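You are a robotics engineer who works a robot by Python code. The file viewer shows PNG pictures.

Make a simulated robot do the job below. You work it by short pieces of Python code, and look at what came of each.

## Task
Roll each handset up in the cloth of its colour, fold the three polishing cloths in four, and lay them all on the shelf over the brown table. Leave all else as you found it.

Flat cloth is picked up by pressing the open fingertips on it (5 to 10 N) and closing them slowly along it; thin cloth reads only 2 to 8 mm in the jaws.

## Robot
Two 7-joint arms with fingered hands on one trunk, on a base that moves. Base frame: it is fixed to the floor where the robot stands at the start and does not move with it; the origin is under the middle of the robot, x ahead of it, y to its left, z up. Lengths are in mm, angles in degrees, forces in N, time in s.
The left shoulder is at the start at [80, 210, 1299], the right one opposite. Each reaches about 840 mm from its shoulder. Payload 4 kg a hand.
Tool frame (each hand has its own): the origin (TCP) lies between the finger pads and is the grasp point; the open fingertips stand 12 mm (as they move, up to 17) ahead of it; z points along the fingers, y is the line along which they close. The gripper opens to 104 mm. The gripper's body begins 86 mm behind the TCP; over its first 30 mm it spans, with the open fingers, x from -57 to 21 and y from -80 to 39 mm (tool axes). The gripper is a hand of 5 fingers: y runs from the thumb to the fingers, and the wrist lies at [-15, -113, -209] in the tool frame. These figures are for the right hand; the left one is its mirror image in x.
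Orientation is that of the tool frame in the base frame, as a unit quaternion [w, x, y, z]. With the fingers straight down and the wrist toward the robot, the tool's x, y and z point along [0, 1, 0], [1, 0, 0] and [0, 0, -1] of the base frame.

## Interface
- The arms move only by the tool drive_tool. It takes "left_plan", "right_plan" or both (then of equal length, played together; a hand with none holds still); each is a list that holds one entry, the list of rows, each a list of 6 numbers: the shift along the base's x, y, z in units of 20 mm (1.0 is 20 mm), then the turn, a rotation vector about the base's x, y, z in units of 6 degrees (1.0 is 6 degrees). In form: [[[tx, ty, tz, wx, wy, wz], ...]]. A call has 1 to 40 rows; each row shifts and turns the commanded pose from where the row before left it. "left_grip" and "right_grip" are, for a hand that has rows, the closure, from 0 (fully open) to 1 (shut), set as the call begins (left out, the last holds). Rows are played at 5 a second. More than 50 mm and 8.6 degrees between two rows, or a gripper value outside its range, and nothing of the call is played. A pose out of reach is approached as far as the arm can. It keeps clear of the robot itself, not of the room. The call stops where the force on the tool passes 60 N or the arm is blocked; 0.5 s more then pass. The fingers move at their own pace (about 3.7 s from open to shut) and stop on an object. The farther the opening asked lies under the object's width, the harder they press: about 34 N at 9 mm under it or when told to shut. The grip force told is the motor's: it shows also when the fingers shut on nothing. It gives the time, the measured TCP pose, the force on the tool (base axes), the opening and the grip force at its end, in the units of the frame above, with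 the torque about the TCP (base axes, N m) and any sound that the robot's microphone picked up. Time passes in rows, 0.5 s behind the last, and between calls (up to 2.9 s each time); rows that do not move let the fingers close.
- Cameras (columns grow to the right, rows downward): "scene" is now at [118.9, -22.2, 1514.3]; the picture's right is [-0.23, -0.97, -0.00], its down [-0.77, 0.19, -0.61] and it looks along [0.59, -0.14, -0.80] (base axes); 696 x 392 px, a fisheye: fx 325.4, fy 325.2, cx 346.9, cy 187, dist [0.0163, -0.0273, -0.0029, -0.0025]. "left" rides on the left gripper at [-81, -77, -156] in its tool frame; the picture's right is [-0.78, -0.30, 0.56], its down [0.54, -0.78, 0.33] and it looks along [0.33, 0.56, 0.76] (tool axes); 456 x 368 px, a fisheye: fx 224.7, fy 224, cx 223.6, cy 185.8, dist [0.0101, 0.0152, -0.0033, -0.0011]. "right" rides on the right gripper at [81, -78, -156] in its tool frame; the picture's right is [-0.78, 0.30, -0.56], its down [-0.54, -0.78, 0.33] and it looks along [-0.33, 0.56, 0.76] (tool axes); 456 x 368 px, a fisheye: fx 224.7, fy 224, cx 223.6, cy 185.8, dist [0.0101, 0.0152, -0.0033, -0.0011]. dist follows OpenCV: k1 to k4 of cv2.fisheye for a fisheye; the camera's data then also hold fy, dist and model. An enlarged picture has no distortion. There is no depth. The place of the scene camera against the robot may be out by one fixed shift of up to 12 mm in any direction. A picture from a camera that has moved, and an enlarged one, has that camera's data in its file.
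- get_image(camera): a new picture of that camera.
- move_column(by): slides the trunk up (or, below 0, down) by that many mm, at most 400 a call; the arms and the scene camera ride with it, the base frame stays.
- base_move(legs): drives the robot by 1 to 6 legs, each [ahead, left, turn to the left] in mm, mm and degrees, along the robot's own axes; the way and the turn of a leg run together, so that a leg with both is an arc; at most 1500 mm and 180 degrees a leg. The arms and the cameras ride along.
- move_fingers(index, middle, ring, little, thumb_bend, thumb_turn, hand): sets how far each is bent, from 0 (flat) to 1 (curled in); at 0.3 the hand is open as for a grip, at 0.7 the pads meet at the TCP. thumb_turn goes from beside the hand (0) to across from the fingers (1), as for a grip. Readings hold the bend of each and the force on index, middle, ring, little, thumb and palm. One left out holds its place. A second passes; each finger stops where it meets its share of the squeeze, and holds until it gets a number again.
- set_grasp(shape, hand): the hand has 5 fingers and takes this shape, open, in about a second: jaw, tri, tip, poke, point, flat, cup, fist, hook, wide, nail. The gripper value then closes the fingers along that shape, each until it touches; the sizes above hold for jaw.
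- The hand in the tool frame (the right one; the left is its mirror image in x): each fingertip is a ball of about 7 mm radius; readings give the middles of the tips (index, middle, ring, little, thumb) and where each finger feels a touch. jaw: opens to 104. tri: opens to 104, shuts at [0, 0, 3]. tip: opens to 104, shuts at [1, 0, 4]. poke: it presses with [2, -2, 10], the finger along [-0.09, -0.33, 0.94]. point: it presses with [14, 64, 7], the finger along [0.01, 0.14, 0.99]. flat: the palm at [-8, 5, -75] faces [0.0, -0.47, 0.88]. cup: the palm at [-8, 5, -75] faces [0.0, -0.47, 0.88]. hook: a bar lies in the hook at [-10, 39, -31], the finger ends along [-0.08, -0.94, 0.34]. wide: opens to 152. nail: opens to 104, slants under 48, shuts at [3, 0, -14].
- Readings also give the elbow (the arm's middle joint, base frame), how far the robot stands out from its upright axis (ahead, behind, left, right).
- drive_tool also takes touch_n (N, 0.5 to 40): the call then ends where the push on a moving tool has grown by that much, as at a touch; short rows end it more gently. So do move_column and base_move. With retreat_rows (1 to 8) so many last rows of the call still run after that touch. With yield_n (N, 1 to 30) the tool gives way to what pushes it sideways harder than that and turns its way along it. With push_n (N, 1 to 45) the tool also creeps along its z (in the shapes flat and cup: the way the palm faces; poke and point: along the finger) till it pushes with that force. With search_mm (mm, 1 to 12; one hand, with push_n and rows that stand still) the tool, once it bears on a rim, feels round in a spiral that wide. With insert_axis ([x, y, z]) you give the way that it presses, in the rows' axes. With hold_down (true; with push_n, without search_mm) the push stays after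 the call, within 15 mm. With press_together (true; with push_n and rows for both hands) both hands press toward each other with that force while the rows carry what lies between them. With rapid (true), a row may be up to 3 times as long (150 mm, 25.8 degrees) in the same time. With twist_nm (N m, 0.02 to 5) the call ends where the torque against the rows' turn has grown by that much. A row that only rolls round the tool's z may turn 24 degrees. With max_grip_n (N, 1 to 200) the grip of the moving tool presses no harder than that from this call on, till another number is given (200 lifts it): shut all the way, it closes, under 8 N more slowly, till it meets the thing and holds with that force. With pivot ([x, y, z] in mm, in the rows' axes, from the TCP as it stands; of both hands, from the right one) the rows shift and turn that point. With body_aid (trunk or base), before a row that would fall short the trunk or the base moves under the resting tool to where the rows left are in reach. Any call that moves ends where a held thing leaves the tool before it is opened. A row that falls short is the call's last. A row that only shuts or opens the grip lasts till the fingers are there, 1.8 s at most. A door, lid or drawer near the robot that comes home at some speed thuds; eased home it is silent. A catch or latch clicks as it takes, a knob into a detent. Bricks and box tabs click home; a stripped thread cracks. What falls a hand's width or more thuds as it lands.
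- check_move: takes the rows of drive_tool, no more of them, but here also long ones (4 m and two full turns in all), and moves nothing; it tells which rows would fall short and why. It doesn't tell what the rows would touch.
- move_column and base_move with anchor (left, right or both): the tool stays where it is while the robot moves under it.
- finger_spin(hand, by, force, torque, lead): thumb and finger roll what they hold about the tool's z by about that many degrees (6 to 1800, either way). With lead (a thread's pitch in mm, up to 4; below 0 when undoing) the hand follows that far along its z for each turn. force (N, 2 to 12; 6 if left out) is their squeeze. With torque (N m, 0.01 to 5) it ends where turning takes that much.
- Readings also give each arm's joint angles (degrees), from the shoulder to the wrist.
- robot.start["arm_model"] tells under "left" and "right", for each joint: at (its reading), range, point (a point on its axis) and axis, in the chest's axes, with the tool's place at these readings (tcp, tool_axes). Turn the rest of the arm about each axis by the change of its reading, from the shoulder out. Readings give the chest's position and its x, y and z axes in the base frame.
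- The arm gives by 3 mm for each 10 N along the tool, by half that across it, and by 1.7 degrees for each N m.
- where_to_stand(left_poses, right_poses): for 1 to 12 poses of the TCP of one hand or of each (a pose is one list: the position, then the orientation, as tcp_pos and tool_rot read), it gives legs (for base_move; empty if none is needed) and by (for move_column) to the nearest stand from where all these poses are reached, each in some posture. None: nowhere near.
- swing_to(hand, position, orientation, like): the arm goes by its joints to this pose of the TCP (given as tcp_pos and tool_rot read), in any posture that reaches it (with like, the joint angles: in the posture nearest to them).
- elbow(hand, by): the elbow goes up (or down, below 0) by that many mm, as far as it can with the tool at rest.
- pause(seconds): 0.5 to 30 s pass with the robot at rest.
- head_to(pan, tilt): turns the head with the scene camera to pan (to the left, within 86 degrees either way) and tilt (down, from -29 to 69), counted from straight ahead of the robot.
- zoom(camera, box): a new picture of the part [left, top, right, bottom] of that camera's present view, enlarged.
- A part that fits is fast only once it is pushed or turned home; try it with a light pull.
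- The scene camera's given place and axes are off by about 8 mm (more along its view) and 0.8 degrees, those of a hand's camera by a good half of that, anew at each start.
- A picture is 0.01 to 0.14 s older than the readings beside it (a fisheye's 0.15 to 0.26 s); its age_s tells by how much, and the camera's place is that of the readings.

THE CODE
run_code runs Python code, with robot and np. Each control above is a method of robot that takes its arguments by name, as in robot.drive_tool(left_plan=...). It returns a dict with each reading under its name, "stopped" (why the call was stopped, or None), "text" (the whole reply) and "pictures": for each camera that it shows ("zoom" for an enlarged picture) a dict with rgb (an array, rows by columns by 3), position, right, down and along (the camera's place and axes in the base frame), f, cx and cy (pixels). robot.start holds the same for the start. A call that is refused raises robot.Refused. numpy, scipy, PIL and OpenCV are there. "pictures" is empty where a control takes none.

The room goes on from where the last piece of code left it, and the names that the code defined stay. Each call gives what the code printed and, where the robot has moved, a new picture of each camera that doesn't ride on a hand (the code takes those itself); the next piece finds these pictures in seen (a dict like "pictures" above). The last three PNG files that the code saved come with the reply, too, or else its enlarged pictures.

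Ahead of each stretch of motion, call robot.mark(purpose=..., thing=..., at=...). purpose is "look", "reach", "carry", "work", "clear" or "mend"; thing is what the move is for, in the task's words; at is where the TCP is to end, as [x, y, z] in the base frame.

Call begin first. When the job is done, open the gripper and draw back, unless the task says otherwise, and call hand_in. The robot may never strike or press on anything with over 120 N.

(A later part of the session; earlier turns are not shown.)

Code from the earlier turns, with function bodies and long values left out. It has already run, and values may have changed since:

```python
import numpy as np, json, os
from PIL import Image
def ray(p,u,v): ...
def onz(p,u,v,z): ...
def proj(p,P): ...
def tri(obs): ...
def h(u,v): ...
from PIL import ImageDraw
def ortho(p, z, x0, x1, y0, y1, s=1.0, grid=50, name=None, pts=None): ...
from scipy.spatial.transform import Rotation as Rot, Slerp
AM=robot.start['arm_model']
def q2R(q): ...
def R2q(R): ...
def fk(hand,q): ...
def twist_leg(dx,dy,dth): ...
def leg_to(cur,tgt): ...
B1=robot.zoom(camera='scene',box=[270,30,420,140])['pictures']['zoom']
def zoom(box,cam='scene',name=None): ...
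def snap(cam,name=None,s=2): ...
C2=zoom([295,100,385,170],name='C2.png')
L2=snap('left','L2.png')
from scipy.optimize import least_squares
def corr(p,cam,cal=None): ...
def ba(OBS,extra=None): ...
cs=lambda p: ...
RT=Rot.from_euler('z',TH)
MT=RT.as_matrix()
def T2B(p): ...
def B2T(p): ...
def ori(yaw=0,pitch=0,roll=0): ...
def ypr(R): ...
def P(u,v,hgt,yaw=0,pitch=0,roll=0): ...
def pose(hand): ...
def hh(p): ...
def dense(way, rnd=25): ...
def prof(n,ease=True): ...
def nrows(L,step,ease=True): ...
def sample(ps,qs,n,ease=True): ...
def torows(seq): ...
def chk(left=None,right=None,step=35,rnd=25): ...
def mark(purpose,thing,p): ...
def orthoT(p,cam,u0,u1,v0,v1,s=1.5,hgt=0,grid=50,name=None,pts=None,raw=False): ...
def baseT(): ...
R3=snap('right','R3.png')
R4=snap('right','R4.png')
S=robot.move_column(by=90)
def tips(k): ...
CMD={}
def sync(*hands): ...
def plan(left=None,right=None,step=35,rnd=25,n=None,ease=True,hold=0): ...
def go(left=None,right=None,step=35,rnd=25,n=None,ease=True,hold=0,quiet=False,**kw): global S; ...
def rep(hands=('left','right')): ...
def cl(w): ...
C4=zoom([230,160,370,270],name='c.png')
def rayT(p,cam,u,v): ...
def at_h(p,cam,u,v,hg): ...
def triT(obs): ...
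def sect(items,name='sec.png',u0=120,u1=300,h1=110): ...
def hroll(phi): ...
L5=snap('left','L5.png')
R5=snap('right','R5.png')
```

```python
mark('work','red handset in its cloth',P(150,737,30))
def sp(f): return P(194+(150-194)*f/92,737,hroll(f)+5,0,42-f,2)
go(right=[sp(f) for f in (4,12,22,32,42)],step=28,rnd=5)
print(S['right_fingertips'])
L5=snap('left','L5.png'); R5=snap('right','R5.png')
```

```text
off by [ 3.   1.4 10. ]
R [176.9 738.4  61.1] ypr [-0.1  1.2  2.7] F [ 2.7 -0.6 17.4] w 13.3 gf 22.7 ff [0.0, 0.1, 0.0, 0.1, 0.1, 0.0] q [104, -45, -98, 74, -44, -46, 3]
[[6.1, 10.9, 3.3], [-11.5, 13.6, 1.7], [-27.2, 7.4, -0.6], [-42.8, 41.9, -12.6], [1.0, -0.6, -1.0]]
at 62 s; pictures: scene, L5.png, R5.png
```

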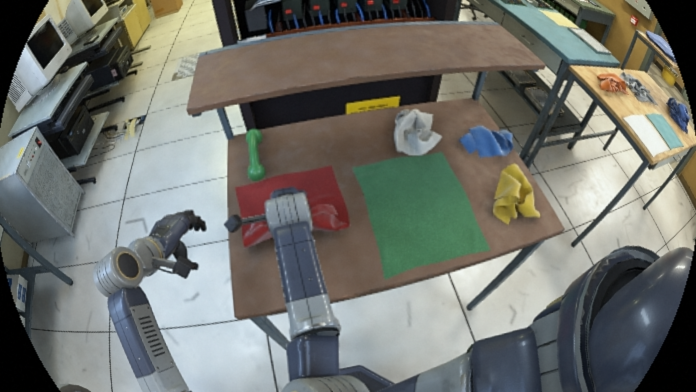

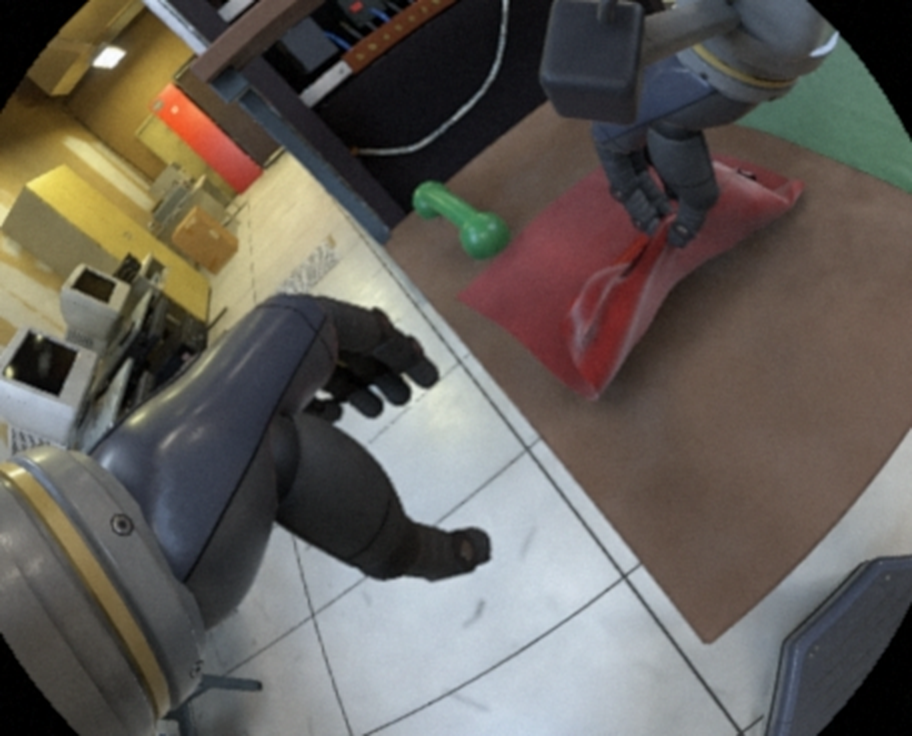

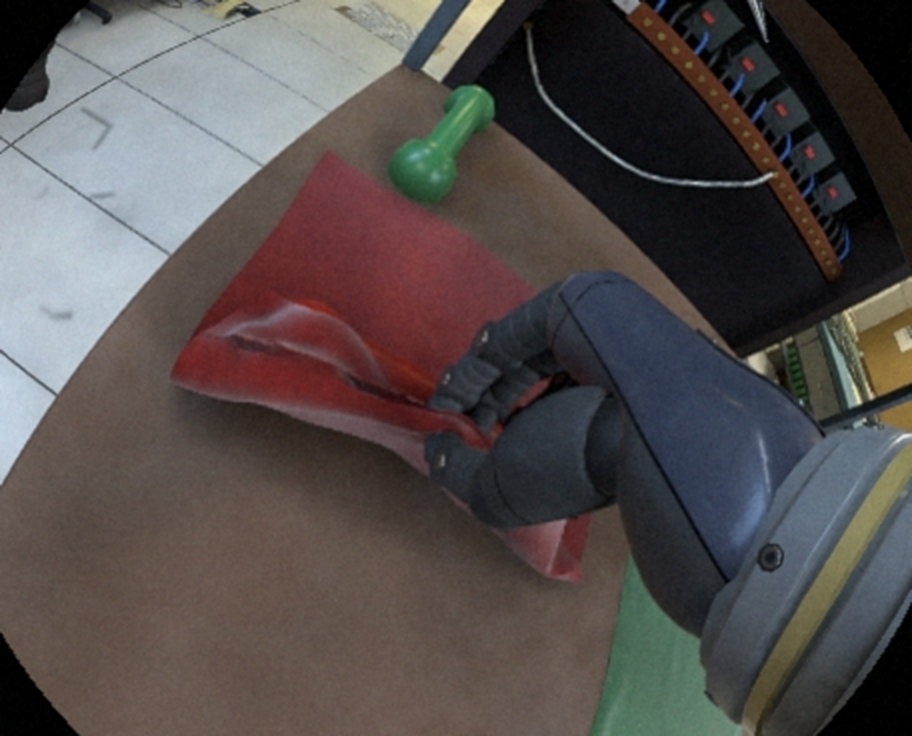

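```python
mark('mend','red cloth',P(178,737,66))
CMD['right']=sp(42)
go(right=[P(180,737,66,0,0,2)],n=3)
zoom([70,120,260,270],'right','a.png')
zoom([260,70,410,220],'left','b.png')
C4=zoom([230,160,370,270],name='c.png')
R5=snap('right'); L5=snap('left')
```

```text
R [179.2 737.8  65.8] ypr [ 0.  -0.2  2.2] F [0.4 0.1 0.2] w 10.6 gf 25.5 ff [0.0, 0.0, 0.0, 0.0, 0.0, 0.0] q [105, -47, -99, 74, -45, -49, 2]
at 63 s; pictures: scene, a.png, b.png, c.png
```

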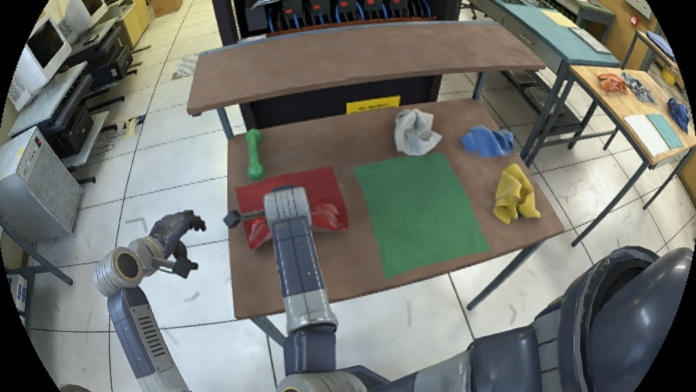

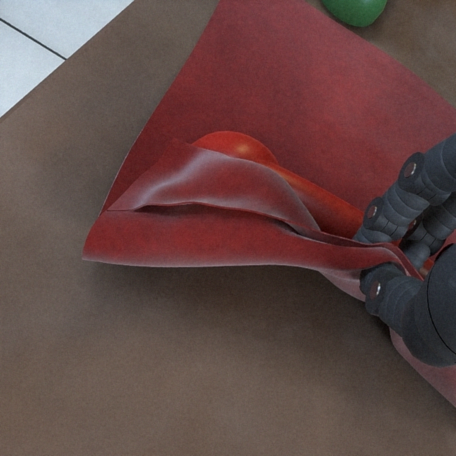

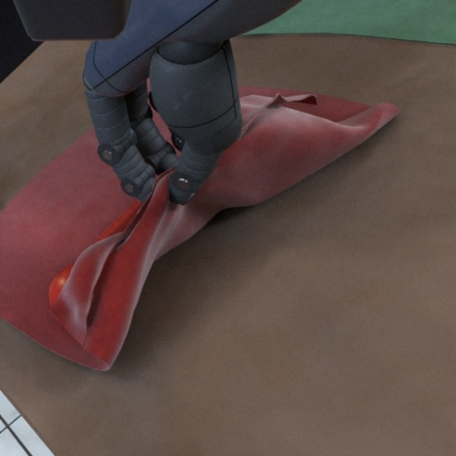

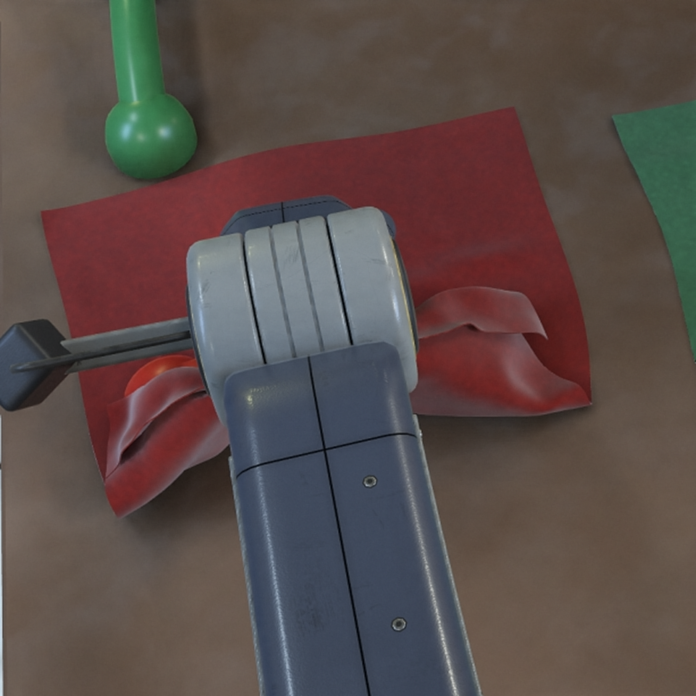

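```python
Ra=zoom([70,120,260,270],'right'); Lb=zoom([260,70,410,220],'left')
sect([((Ra,'right',315,181),'blue'),((Ra,'right',232,132),'cyan'),((C4,'scene',160,357),'red'),((Lb,'left',50,288),'green'),((Lb,'left',122,213),'lime')])
# shape of the handset: fit spheres to the red one's first pictures
def tangent_sphere(obs,c0):
    def res(x):
        out=[]
        for p,cam,u,v in obs:
            o,d=rayT(p,cam,u,v); out.append(np.linalg.norm(np.cross(x[:3]-o,d))-x[3])
        return out
    s=least_squares(res,c0); return s.x,np.round(s.fun,1)
print(tangent_sphere([(C2,'scene',82,412),(C2,'scene',100,367),(C2,'scene',147,344),(C2,'scene',215,425),(B1,'scene',310,372),(B1,'scene',320,350),(B1,'scene',341,339),(R4,'right',*h(218,400)),(R4,'right',*h(235,356)),(R4,'right',*h(275,336)),(R4,'right',*h(240,452)),(R3,'right',*h(204,438)),(R3,'right',*h(245,391)),(R3,'right',*h(218,403))],[454,631,20,26]))
sect([((C2,'scene',335,304),'red'),((C2,'scene',335,376),'red'),((R3,'right',*h(375,452)),'blue'),((R3,'right',*h(352,493)),'blue'),((R4,'right',*h(410,402)),'cyan'),((R4,'right',*h(385,464)),'cyan'),((L2,'left',*h(598,196)),'green'),((L2,'left',*h(612,218)),'green'),((C2,'scene',150,479),'orange'),((R3,'right',*h(235,486)),'magenta')],name='sec2.png',u0=380,u1=520,h1=90)
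```

```text
right blue [226.1 774.4  30. ]
right cyan [224.3 821.   30. ]
scene red [227.  814.2  30. ]
left green [222.7 824.7  30. ]
left lime [231.2 748.7  30. ]
(array([454.1, 632.7,  13.2,  25.8]), array([ 1. ,  0.3,  0.3, -0.9, -0. , -0.6,  0.8, -0.4, -0.3,  0.6,  1.5,
       -0.4, -0.8, -0.9]))
scene red [478.7 554.   30. ]
scene red [439.7 562.6  30. ]
right blue [476.6 560.7  30. ]
right blue [440.3 569.4  30. ]
right cyan [478.6 579.2  30. ]
right cyan [436.4 586.1  30. ]
left green [480.7 552.9  30. ]
left green [444.  558.7  30. ]
scene orange [403.3 640.7  30. ]
right magenta [410.2 629.4  30. ]
at 63 s; pictures: sec.png, sec2.png
```

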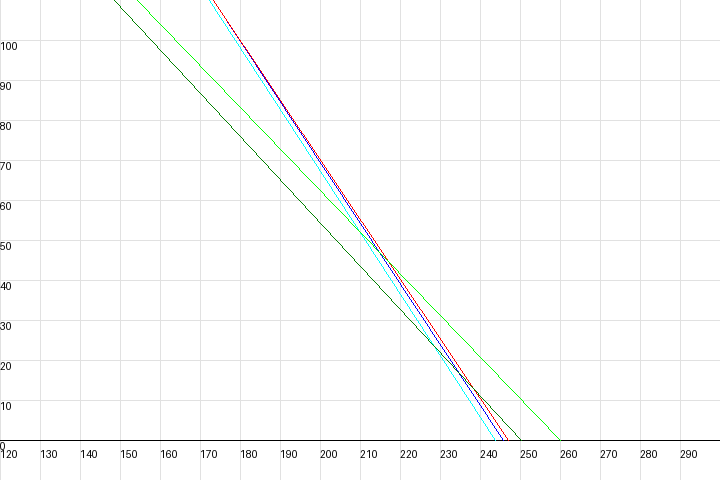

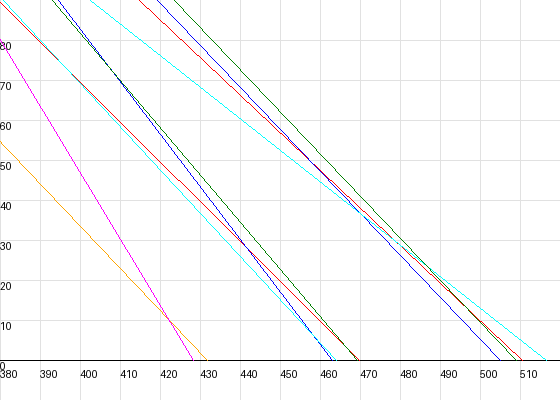

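```python
mark('mend','red cloth',P(232,737,48))
go(right=[P(205,737,68,0,-5,2),P(225,737,60,0,-10,2),P(234,737,47,0,-12,2)],step=16,rnd=8)
Ra=zoom([70,120,290,300],'right','a.png')
Lb=zoom([260,70,410,220],'left','b.png')
C4=zoom([230,160,370,270],name='c.png')
```

```text
off by [-50.3   0.4  19.1]
R [183.7 737.4  66.1] ypr [-0.1 -0.9  1.9] F [-0.7 -1.5  1.1] w 10.3 gf 25.4 ff [0.0, 0.1, 0.0, 0.0, 0.1, 0.0] q [106, -51, -95, 73, -48, -47, -1]
['right hand out of reach, approached as far as the arm can: row 1 (row 1: joint 1 at its end (1 is at the shoulder); short by 4.0 mm and 1.0 degrees)']
at 63 s; pictures: scene, a.png, b.png, c.png
```

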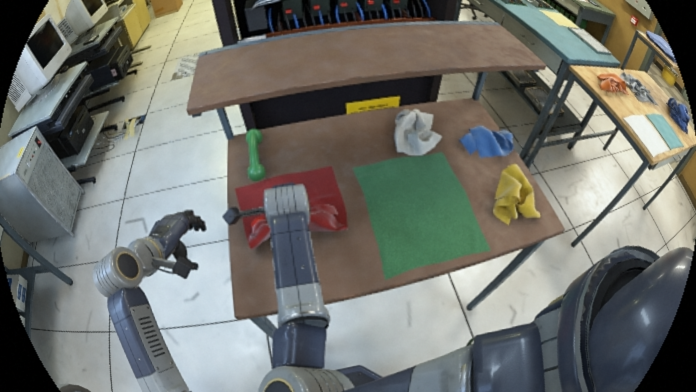

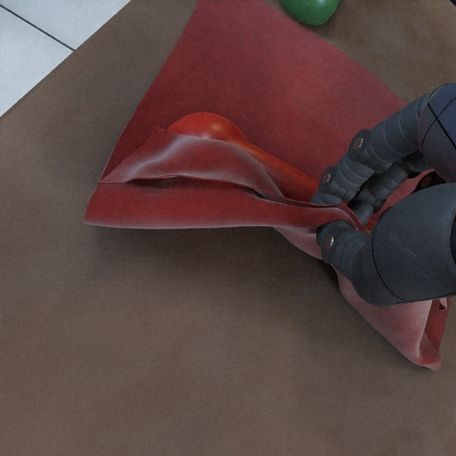

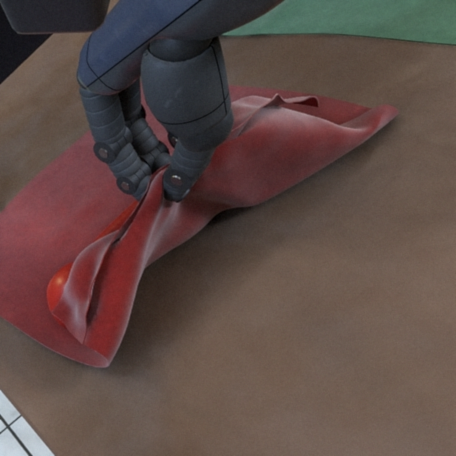

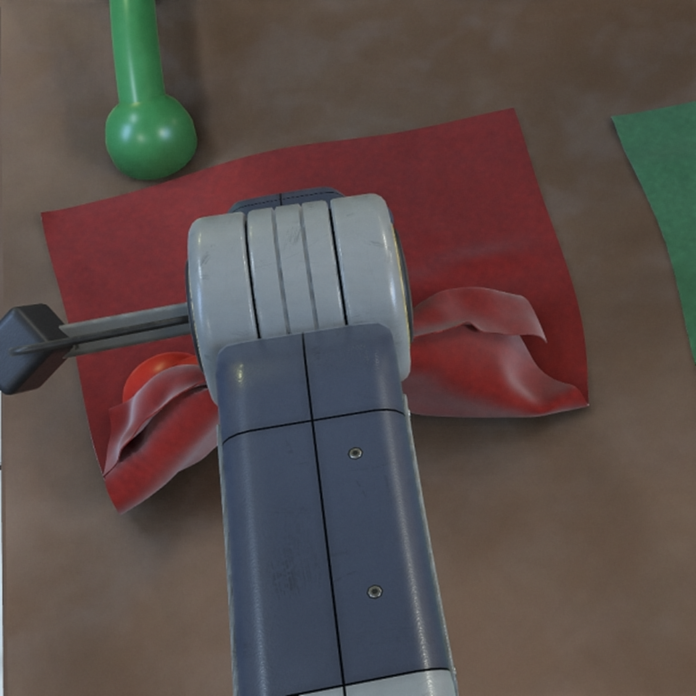

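```python
S=robot.base_move(legs=[[50,0,0]]); sync(); rep(); print(baseT())
go(right=[P(236,737,48,0,-1,2)],n=3)
Ra=zoom([70,120,290,300],'right','a.png')
Lb=zoom([260,70,410,220],'left','b.png')
C4=zoom([230,160,370,270],name='c.png')
```

```text
L [171.1 930.3 128. ] ypr [-13.9   9.9  -4. ] F [ 1.2 -0.5 -0.2] w 68.8 gf 0.0 ff [0.0, 0.1, 0.0, 0.0, 0.1, 0.1] q [11, 2, 4, 109, 25, -70, -28]
R [234.8 737.2  65.9] ypr [-0.1 -1.   1.9] F [ 0.  -1.9  1.2] w 9.9 gf 25.3 ff [0.0, 0.0, 0.0, 0.0, 0.0, 0.0] q [106, -51, -95, 73, -49, -47, -1]
[-302.6  714.6   -0.6]
off by [-2.8  1.2 14.2]
R [233.2 738.2  62.2] ypr [-0.1 -0.7  1.9] F [0.6 0.1 6.8] w 9.9 gf 25.1 ff [0.0, 0.0, 0.0, 0.0, 0.0, 0.0] q [106, -53, -91, 72, -50, -44, -3]
['right hand out of reach, approached as far as the arm can: row 2 (row 2: joint 1 at its end (1 is at the shoulder); short by 8.0 mm and 0.0 degrees)']
at 66 s; pictures: scene, a.png, b.png, c.png
```

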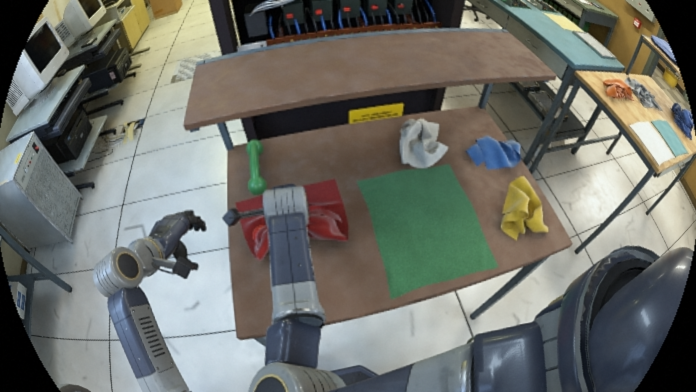

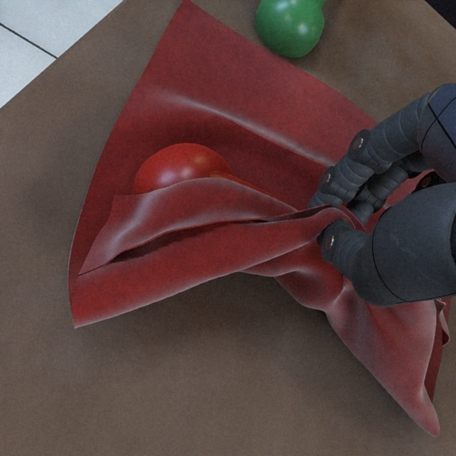

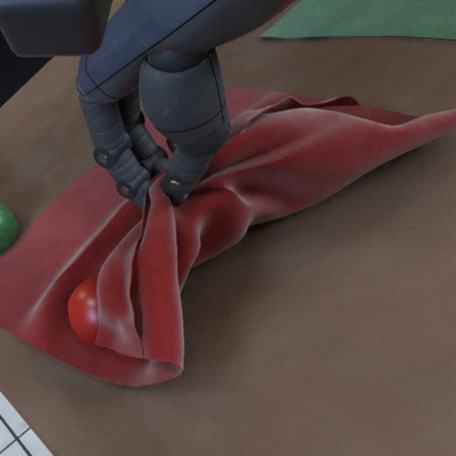

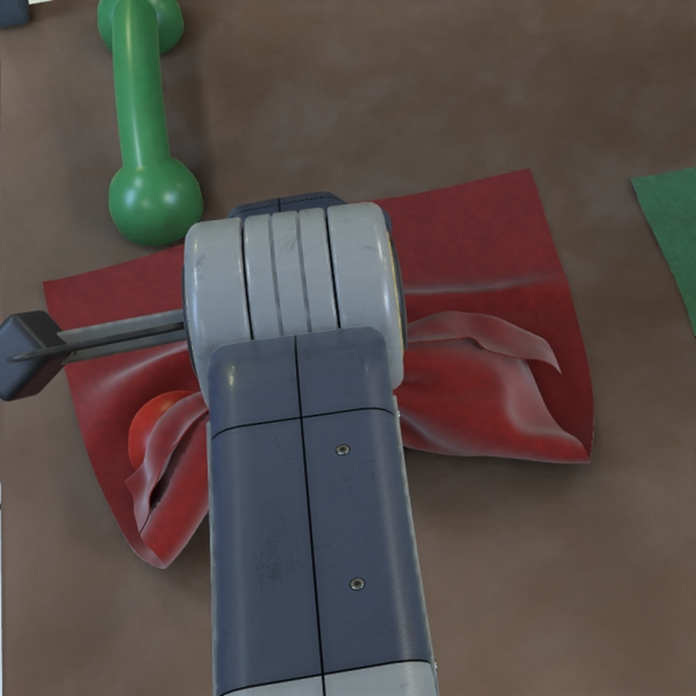

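```python
mark('mend','red cloth',P(105,737,22))
go(right=[P(215,737,76,0,0,2),P(170,737,70,0,4,2),P(125,737,35,0,8,2),P(103,737,20,0,10,2)],step=26,rnd=12)
Ra=zoom([70,80,330,340],'right','a.png')
L5=snap('left','b.png')
```

```text
off by [14.6 -0.2  7.9]
R [117.6 736.8  27.9] ypr [0.3 8.4 2. ] F [2.2 1.2 2.7] w 6.5 gf 25.3 ff [0.0, 0.0, 0.0, 0.1, 0.0, 0.0] q [69, -44, -68, 90, -46, -29, 8]
["right hand out of reach, approached as far as the arm can: row 7 (row 7: the arm would meet the robot's body; short by 10.0 mm and 1.0 degrees)"]
at 68 s; pictures: scene, a.png, b.png
```

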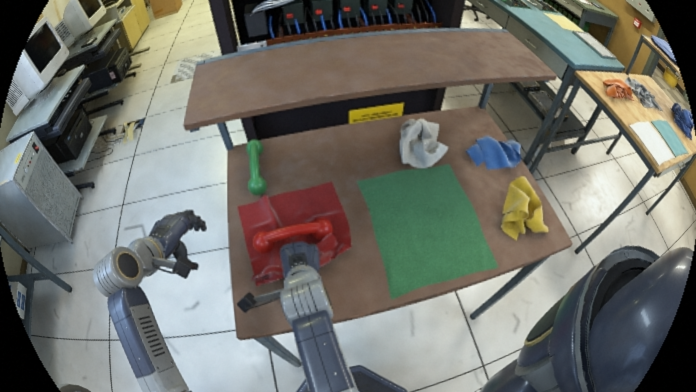

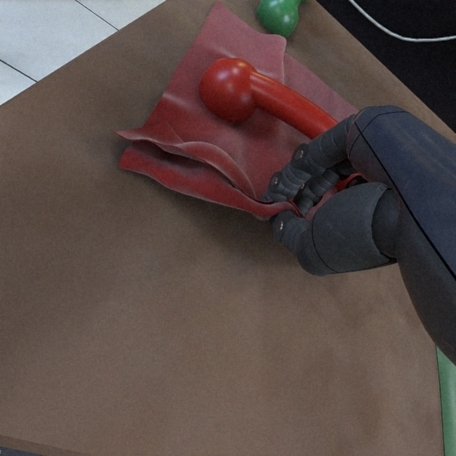

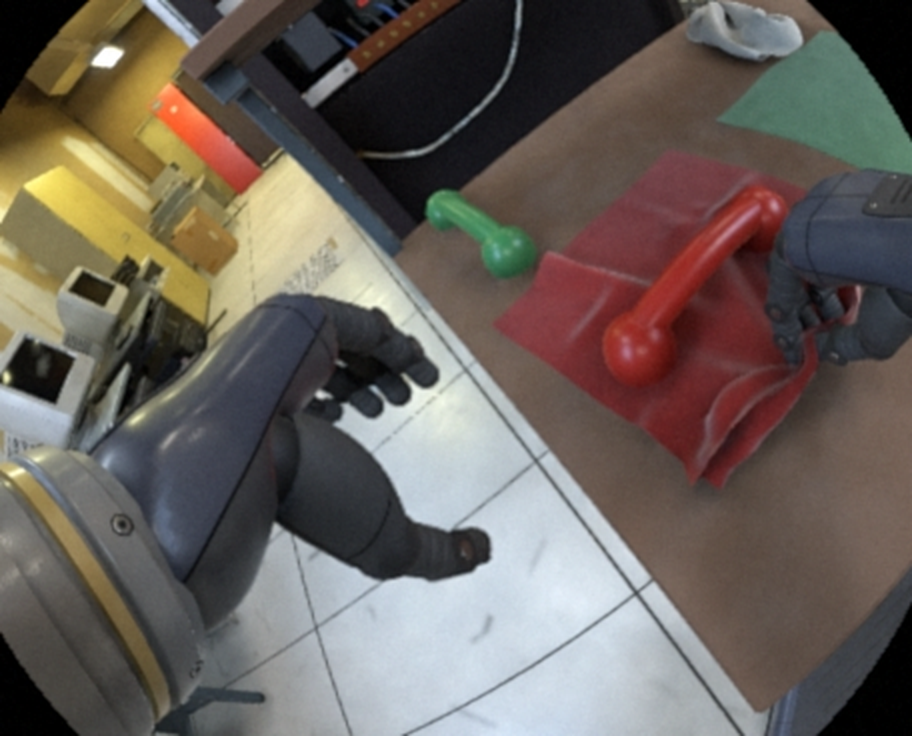

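```python
mark('mend','red cloth',P(110,690,110))
go(right=[P(117,737,27,0,8,2)],n=3,right_grip=cl(50),quiet=True)
go(right=[P(116,733,60,3,6,3),P(110,660,120,35,0,5)],step=35)
def chestT():
    return B2T(S['chest position']), MT.T@np.array(S['chest axes']).T
def ik(hand,tp,q0,ch=None,iters=60,bias=None):
    c,A=ch or chestT(); p=A.T@(tp[0]-c); R=A.T@tp[1].as_matrix(); q=np.array(q0,float)
    lo,hi=np.array(AM[hand]['range']).T
    for it in range(iters):
        x,Rx,pts,axs=fk(hand,q); e=np.r_[(p-x)/300,Rot.from_matrix(R@Rx.T).as_rotvec()]
        J=np.vstack([np.cross(axs,x-pts).T/300,axs.T])
        dq=J.T@np.linalg.solve(J@J.T+1e-4*np.eye(6),e)
        if bias is not None and it<iters-10:
            N=np.eye(7)-np.linalg.pinv(J)@J; dq+=N@np.radians(np.array(bias)-q)*0.3
        m=np.abs(dq).max(); dq*=min(1,0.25/max(m,1e-9)); q=np.clip(q+np.degrees(dq),lo,hi)
        if np.abs(e).max()<1e-4 and bias is None: break
    x,Rx,pts,axs=fk(hand,q)
    return q,float(np.linalg.norm(p-x)),hh(c+A@pts[3])
print(np.round(S['right_joint angles']),hh(B2T(S['right_elbow'])))
C4=zoom([215,150,385,320],name='c.png')
orthoT(C4,'scene',0,420,540,920,s=2,name='o0.png')
L5=snap('left','b.png')
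```

```text
R [110.  659.3 120.9] ypr [35.1 -0.2  4.8] F [ 0.4 -1.3  0.9] w 49.4 gf 0.1 ff [0.0, 0.0, 0.0, 0.0, 0.1, 0.1] q [93, -21, -93, 110, 5, -84, -38]
[ 93. -21. -93. 110.   5. -84. -38.] [-239.4  611.9  212. ]
at 71 s; pictures: scene, c.png, o0.png, b.png
```

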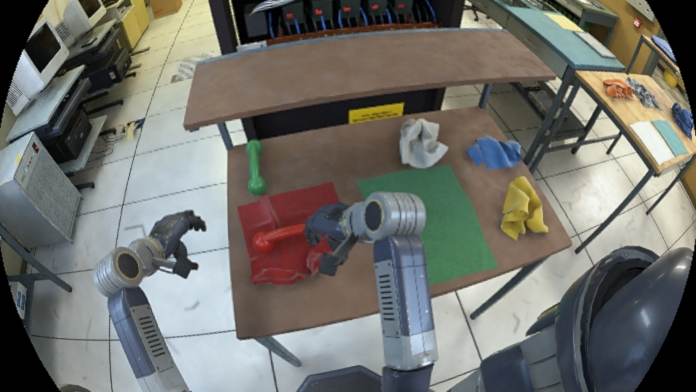

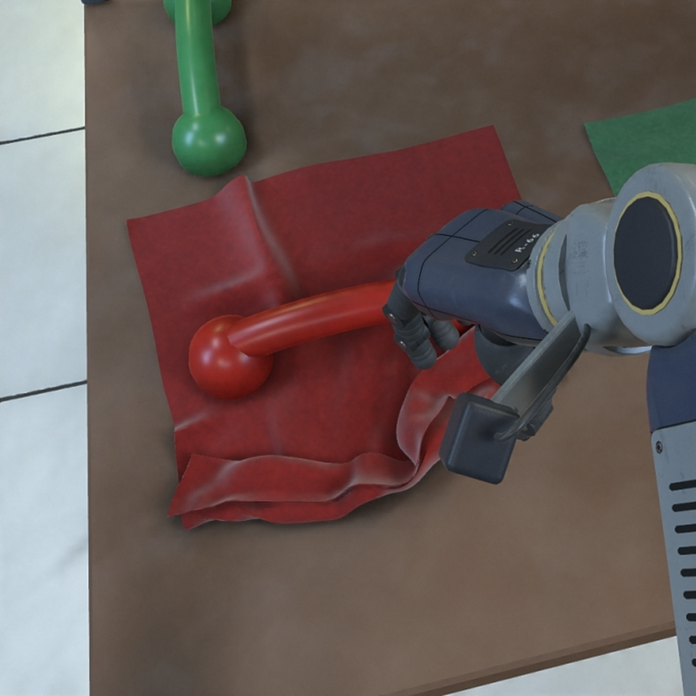

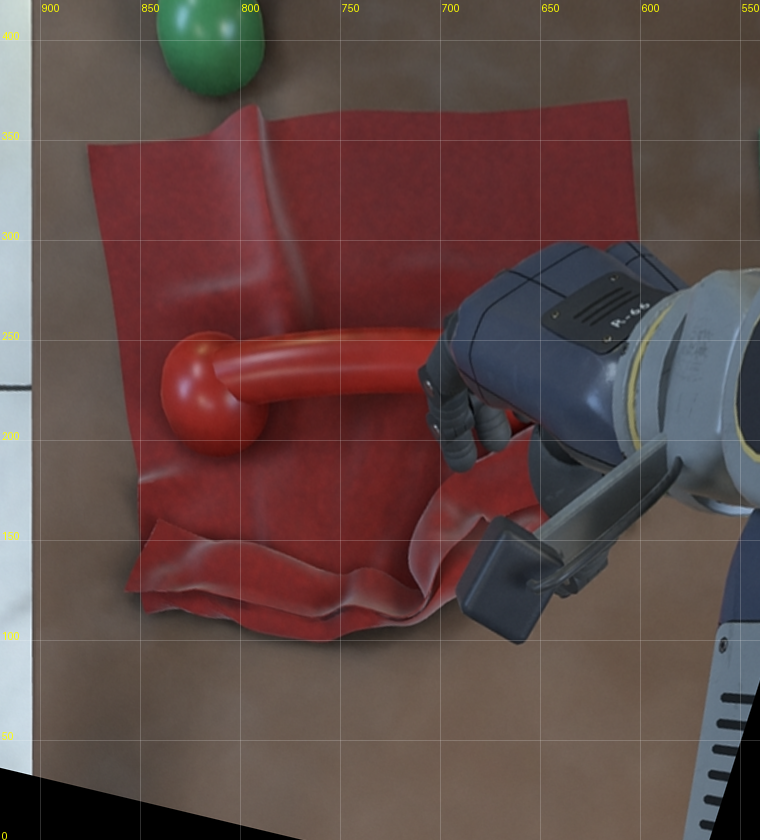

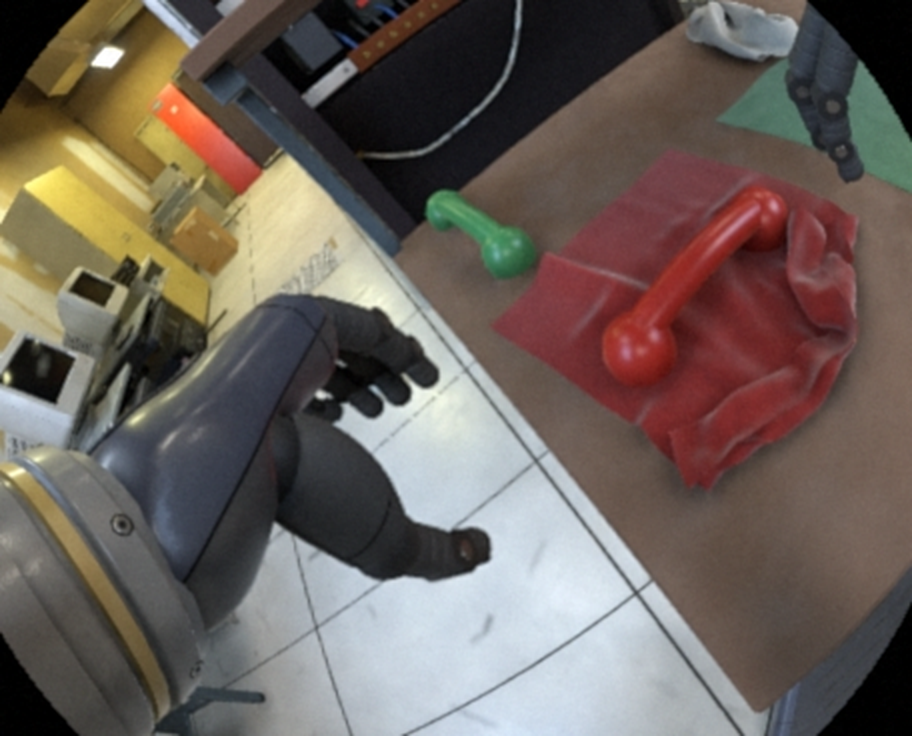

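```python
R5=snap('right','R5.png')
Lb=zoom([310,80,450,260],'left','b.png')
Ra=zoom([100,130,270,330],'right','a.png')
```

```text
at 71 s; pictures: R5.png, b.png, a.png
```

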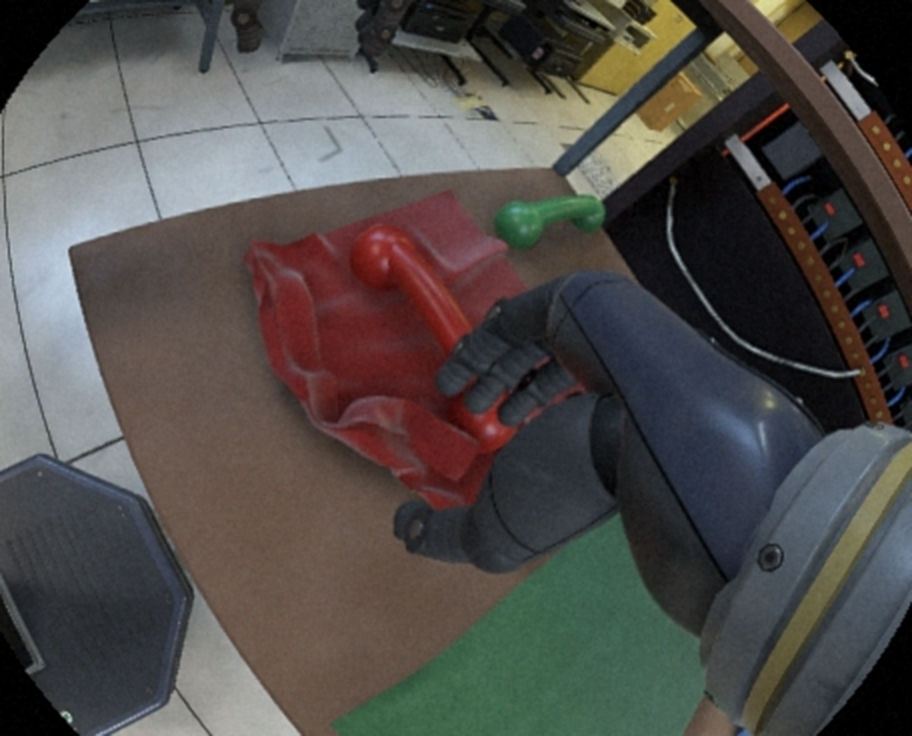

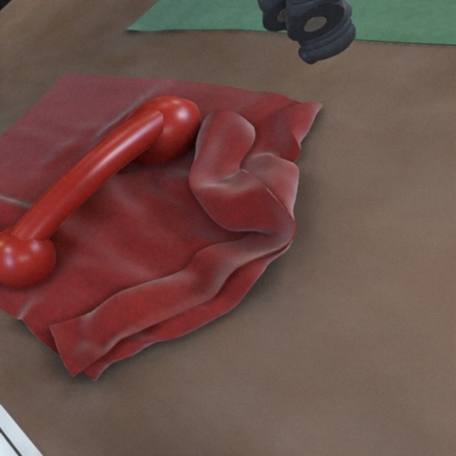

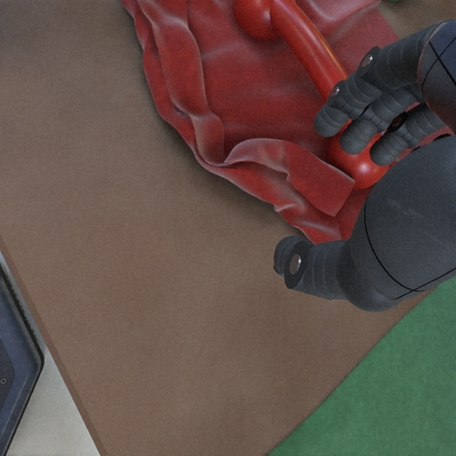

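```python
print('R corner',triT([(Ra,'right',334,217),(Lb,'left',256,132)]),[at_h(Ra,'right',334,217,g) for g in (10,20,30)])
print('R hem end',triT([(Ra,'right',355,181),(Lb,'left',210,112)]))
print('R bottom fold',triT([(R5,'right',*h(447,504)),(Lb,'left',322,102)]))
print('L corner',triT([(C4,'scene',167,517),(Lb,'left',73,377),(R5,'right',*h(250,240))]))
print('L hem end',triT([(C4,'scene',191,456),(Lb,'left',50,326)]))
print('L bottom fold',triT([(C4,'scene',186,528),(Lb,'left',96,380)]))
orthoT(R5,'right',60,300,570,900,s=2.6,hgt=12,name='o0.png')
for b in ([30,30,-50,90,10,-80,20],[50,40,-70,90,20,-80,20]):
    print(ik('right',P(190,625,70,-10,0,4),[30,30,-50,90,10,-80,20],bias=b))
```

```text
R corner (array([179.5, 625.3,  -3.2]), array([2.3, 2.3])) [array([174. , 626.8,  10. ]), array([167.8, 628.4,  20. ]), array([161.5, 630. ,  30. ])]
R hem end (array([199.2, 641.9,  22.5]), array([0., 0.]))
R bottom fold (array([150.8, 621.6,  23.9]), array([1., 1.]))
L corner (array([120.9, 854.5,   7.9]), array([1.6, 1.1, 0.7]))
L hem end (array([153.8, 838.6,  14.1]), array([1., 1.]))
L bottom fold (array([111.4, 845.1,   8.4]), array([0.4, 0.4]))
(array([ 25. ,  14.5, -54.2,  92.9,  -9.6, -70.7,  43.2]), 2.4158453015843406e-13, array([-175.5,  465.3,  200.2]))
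(array([ 37.3,  22.6, -74.4,  92.9,  -4. , -71.8,  52.6]), 2.206117911819664e-13, array([-150.5,  424.7,  214.6]))
at 71 s; pictures: o0.png
```

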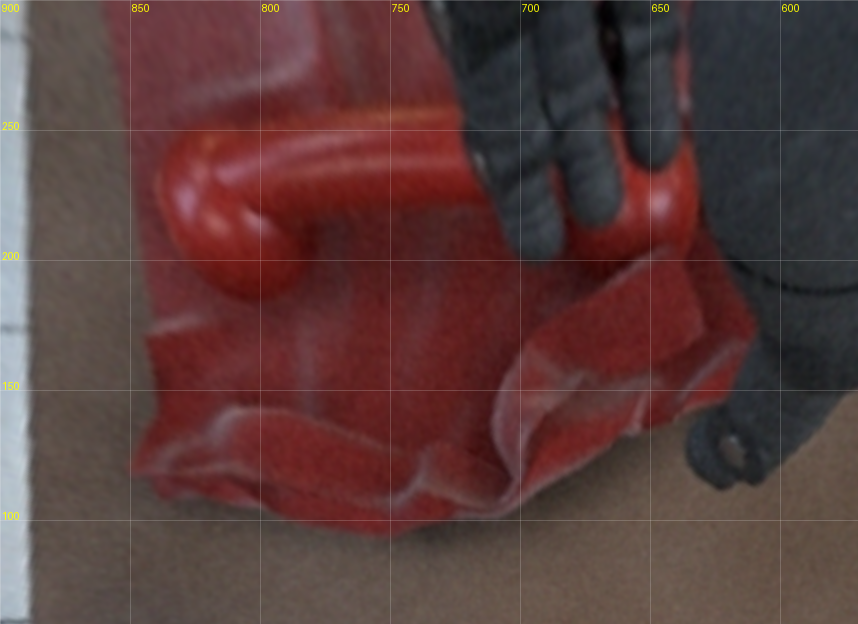

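```python
def swing(hand,tp,like=None):
    global S
    kw={} if like is None else {'like':[float(a) for a in like]}
    S=robot.swing_to(hand=hand,position=[float(a) for a in T2B(tp[0])],orientation=R2q(RT*tp[1]),**kw); sync(hand); rep([hand])
tp=P(150,610,125,5,0,4); qq=ik('right',tp,[30,30,-50,90,10,-80,20],bias=[45,35,-65,90,15,-80,20]); print(qq)
mark('mend','red cloth',tp)
swing('right',tp,qq[0])
mark('mend','red cloth',P(150,833,10))
go(left=[P(150,850,70,-6,0,-4),P(150,833,35,-5,0,-4)],left_grip=cl(22),step=24)
L5=snap('left','L5.png')
```

```text
(array([ 50.8,  14.1, -73.1, 108.8,   4.3, -76.5,  22.7]), 3.3266757983254893e-13, array([-198.7,  442.7,  201.2]))
R [149.6 609.7 125.4] ypr [ 5.1 -0.2  4.2] F [ 0.6 -1.   1. ] w 49.4 gf 0.1 ff [0.0, 0.0, 0.0, 0.0, 0.1, 0.0] q [52, 15, -75, 109, 5, -77, 24]
L [148.6 832.5  36.3] ypr [-5.3  0.3 -3.8] F [-0.1 -0.5  0.6] w 21.3 gf 0.1 ff [0.1, 0.0, 0.0, 0.0, 0.0, 0.0] q [-2, -2, -9, 98, -1, -58, 8]
at 76 s; pictures: scene, L5.png
```

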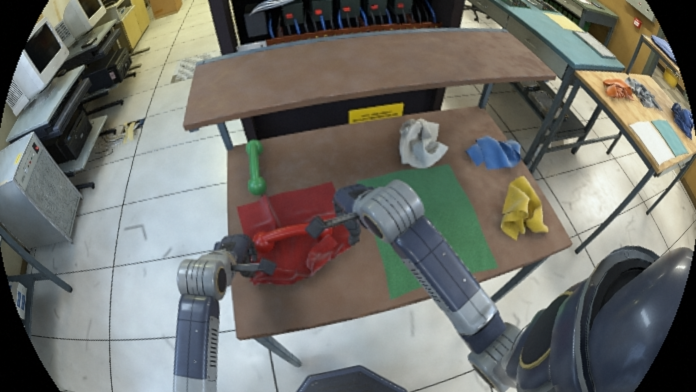

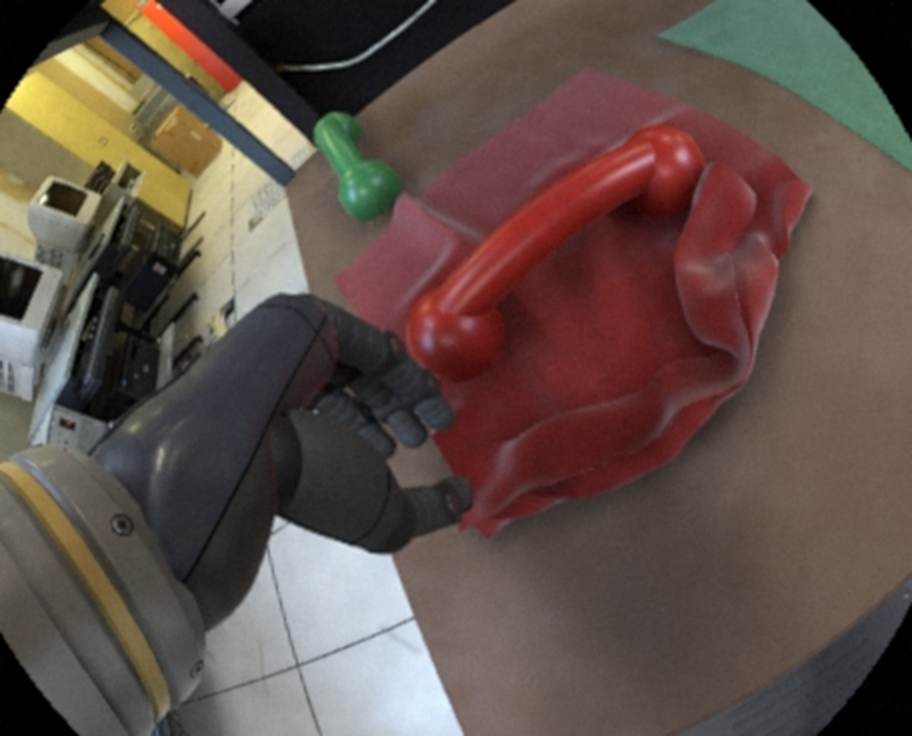

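```python
go(left=[P(150,833,9.5,-5,0,-4)],n=4)
print(tips('left'))
L5=snap('left','L5.png')
go(left=[P(109,841,9.0,-10,0,-4)],n=15,ease=False,left_grip=0)
print(tips('left'))
L6=snap('left','L6.png'); R6=snap('right','R6.png')
```

```text
L [148.9 833.   12.7] ypr [-5.3  0.3 -3.8] F [-0.1 -0.2  5.8] w 21.3 gf 0.0 ff [0.1, 0.1, 0.0, 0.0, 0.1, 0.0] q [-2, -3, -9, 94, -1, -53, 7]
[[167.1 824.5   9.1]
 [167.3 842.8   8.4]
 [170.4 858.1  11.2]
 [173.9 874.2  23.2]
 [130.2 834.3   9.8]]
L [107.9 840.6  11.7] ypr [-9.8  0.1 -3.9] F [2.3 0.1 1.5] w 101.5 gf 0.1 ff [0.0, 0.1, 0.1, 0.0, 0.0, 0.1] q [-1, -11, -7, 100, 4, -52, -2]
[[165.  824.6   9. ]
 [167.4 841.1   7.9]
 [170.7 857.8   9.8]
 [171.5 874.6  27.5]
 [ 48.7 850.6   9.4]]
at 80 s; pictures: scene, L5.png, L6.png, R6.png
```

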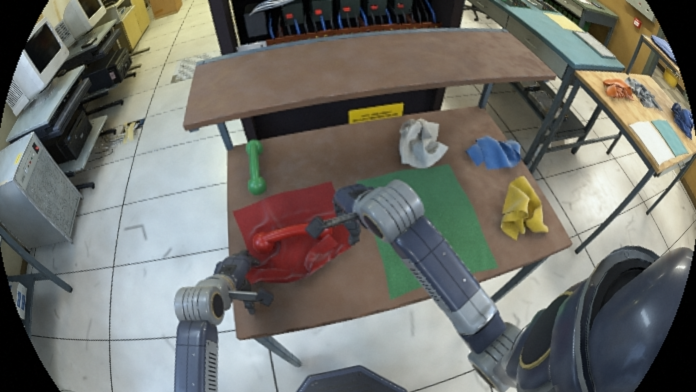

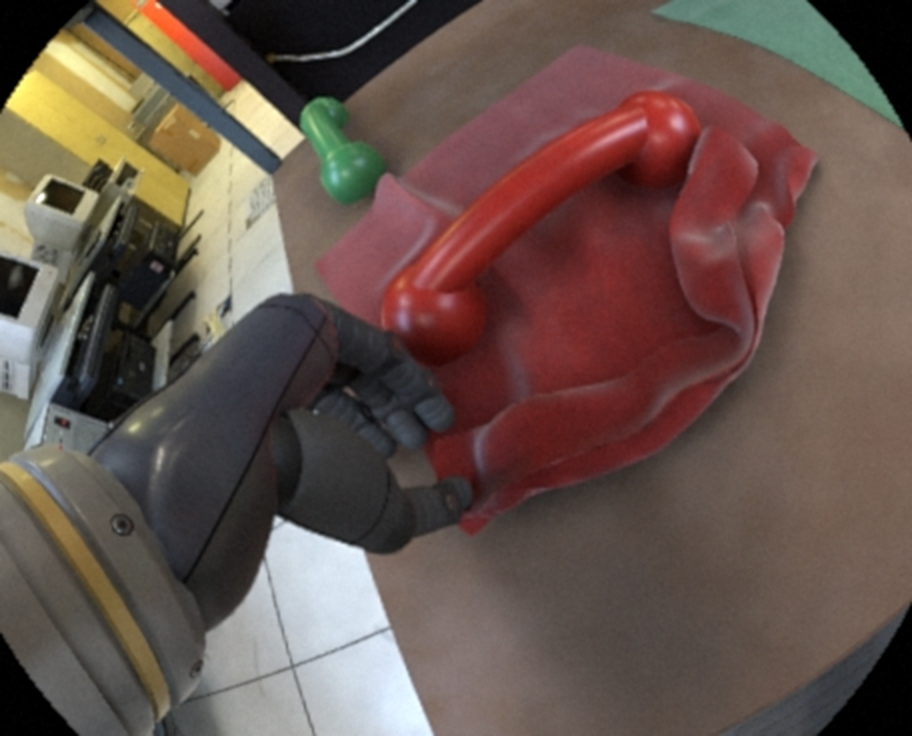

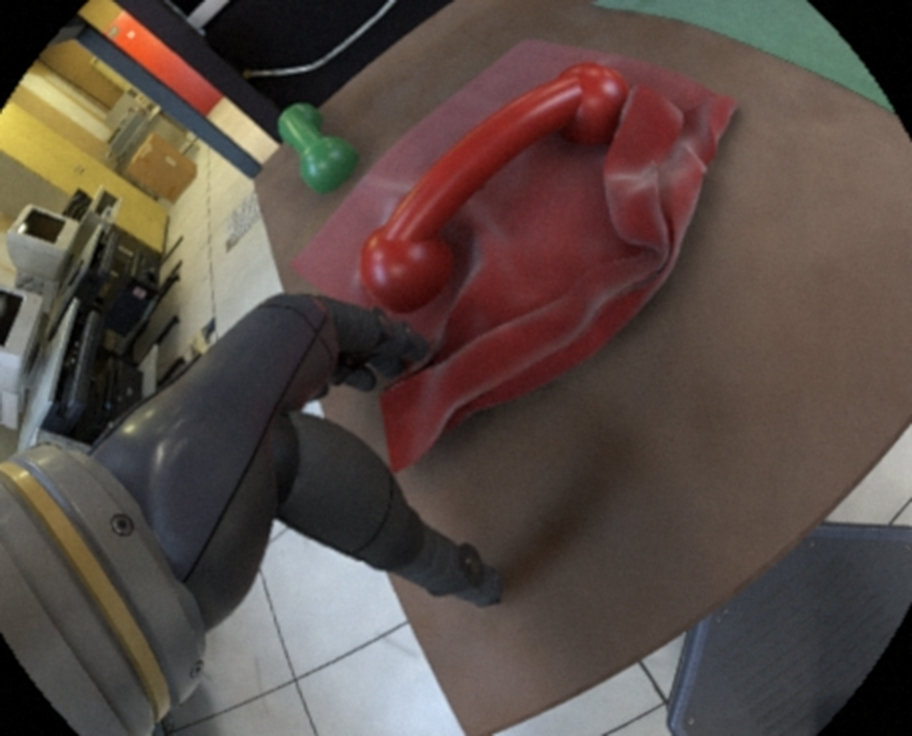

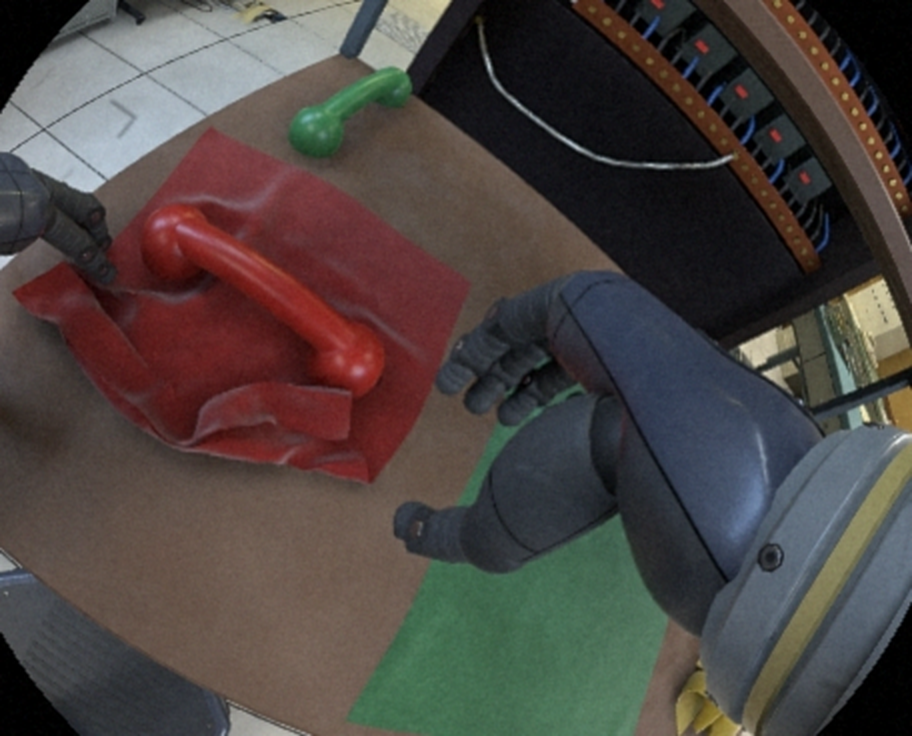

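```python
orthoT(R6,'right',40,380,560,920,s=2.4,hgt=4,name='o0.png')
Ra=zoom([0,100,110,210],'right','a.png')
Rb=zoom([90,150,210,270],'right','b.png')
print('L corner',triT([(L6,'left',*h(395,472)),(R6,'right',*h(12,293))]))
print('L hem end',triT([(L6,'left',*h(379,396)),(R6,'right',*h(66,262))]))
print('R corner',triT([(L6,'left',*h(683,122)),(R6,'right',*h(348,437))]))
print('R hem end',triT([(L6,'left',*h(635,86)),(R6,'right',*h(350,391))]))
print('R bottom',triT([(L6,'left',*h(737,102)),(R6,'right',*h(372,484))]))
print('cups',triT([(L6,'left',*h(406,270)),(R6,'right',*h(176,242))]),triT([(L6,'left',*h(591,102)),(R6,'right',*h(347,357))]))
```

```text
L corner (array([110.6, 865.2,  19. ]), array([0.9, 0.9]))
L hem end (array([151.5, 856.1,  16.1]), array([0.2, 0.2]))
R corner (array([178.9, 629.4,  -2.3]), array([1.1, 1.1]))
R hem end (array([192.1, 647.6,  30. ]), array([1.7, 1.7]))
R bottom (array([158. , 601.3,   4.6]), array([0.2, 0.2]))
cups (array([216.6, 810.6,  10.3]), array([0.4, 0.4])) (array([219.1, 661.1,  17.6]), array([0.8, 0.8]))
at 80 s; pictures: o0.png, a.png, b.png
```

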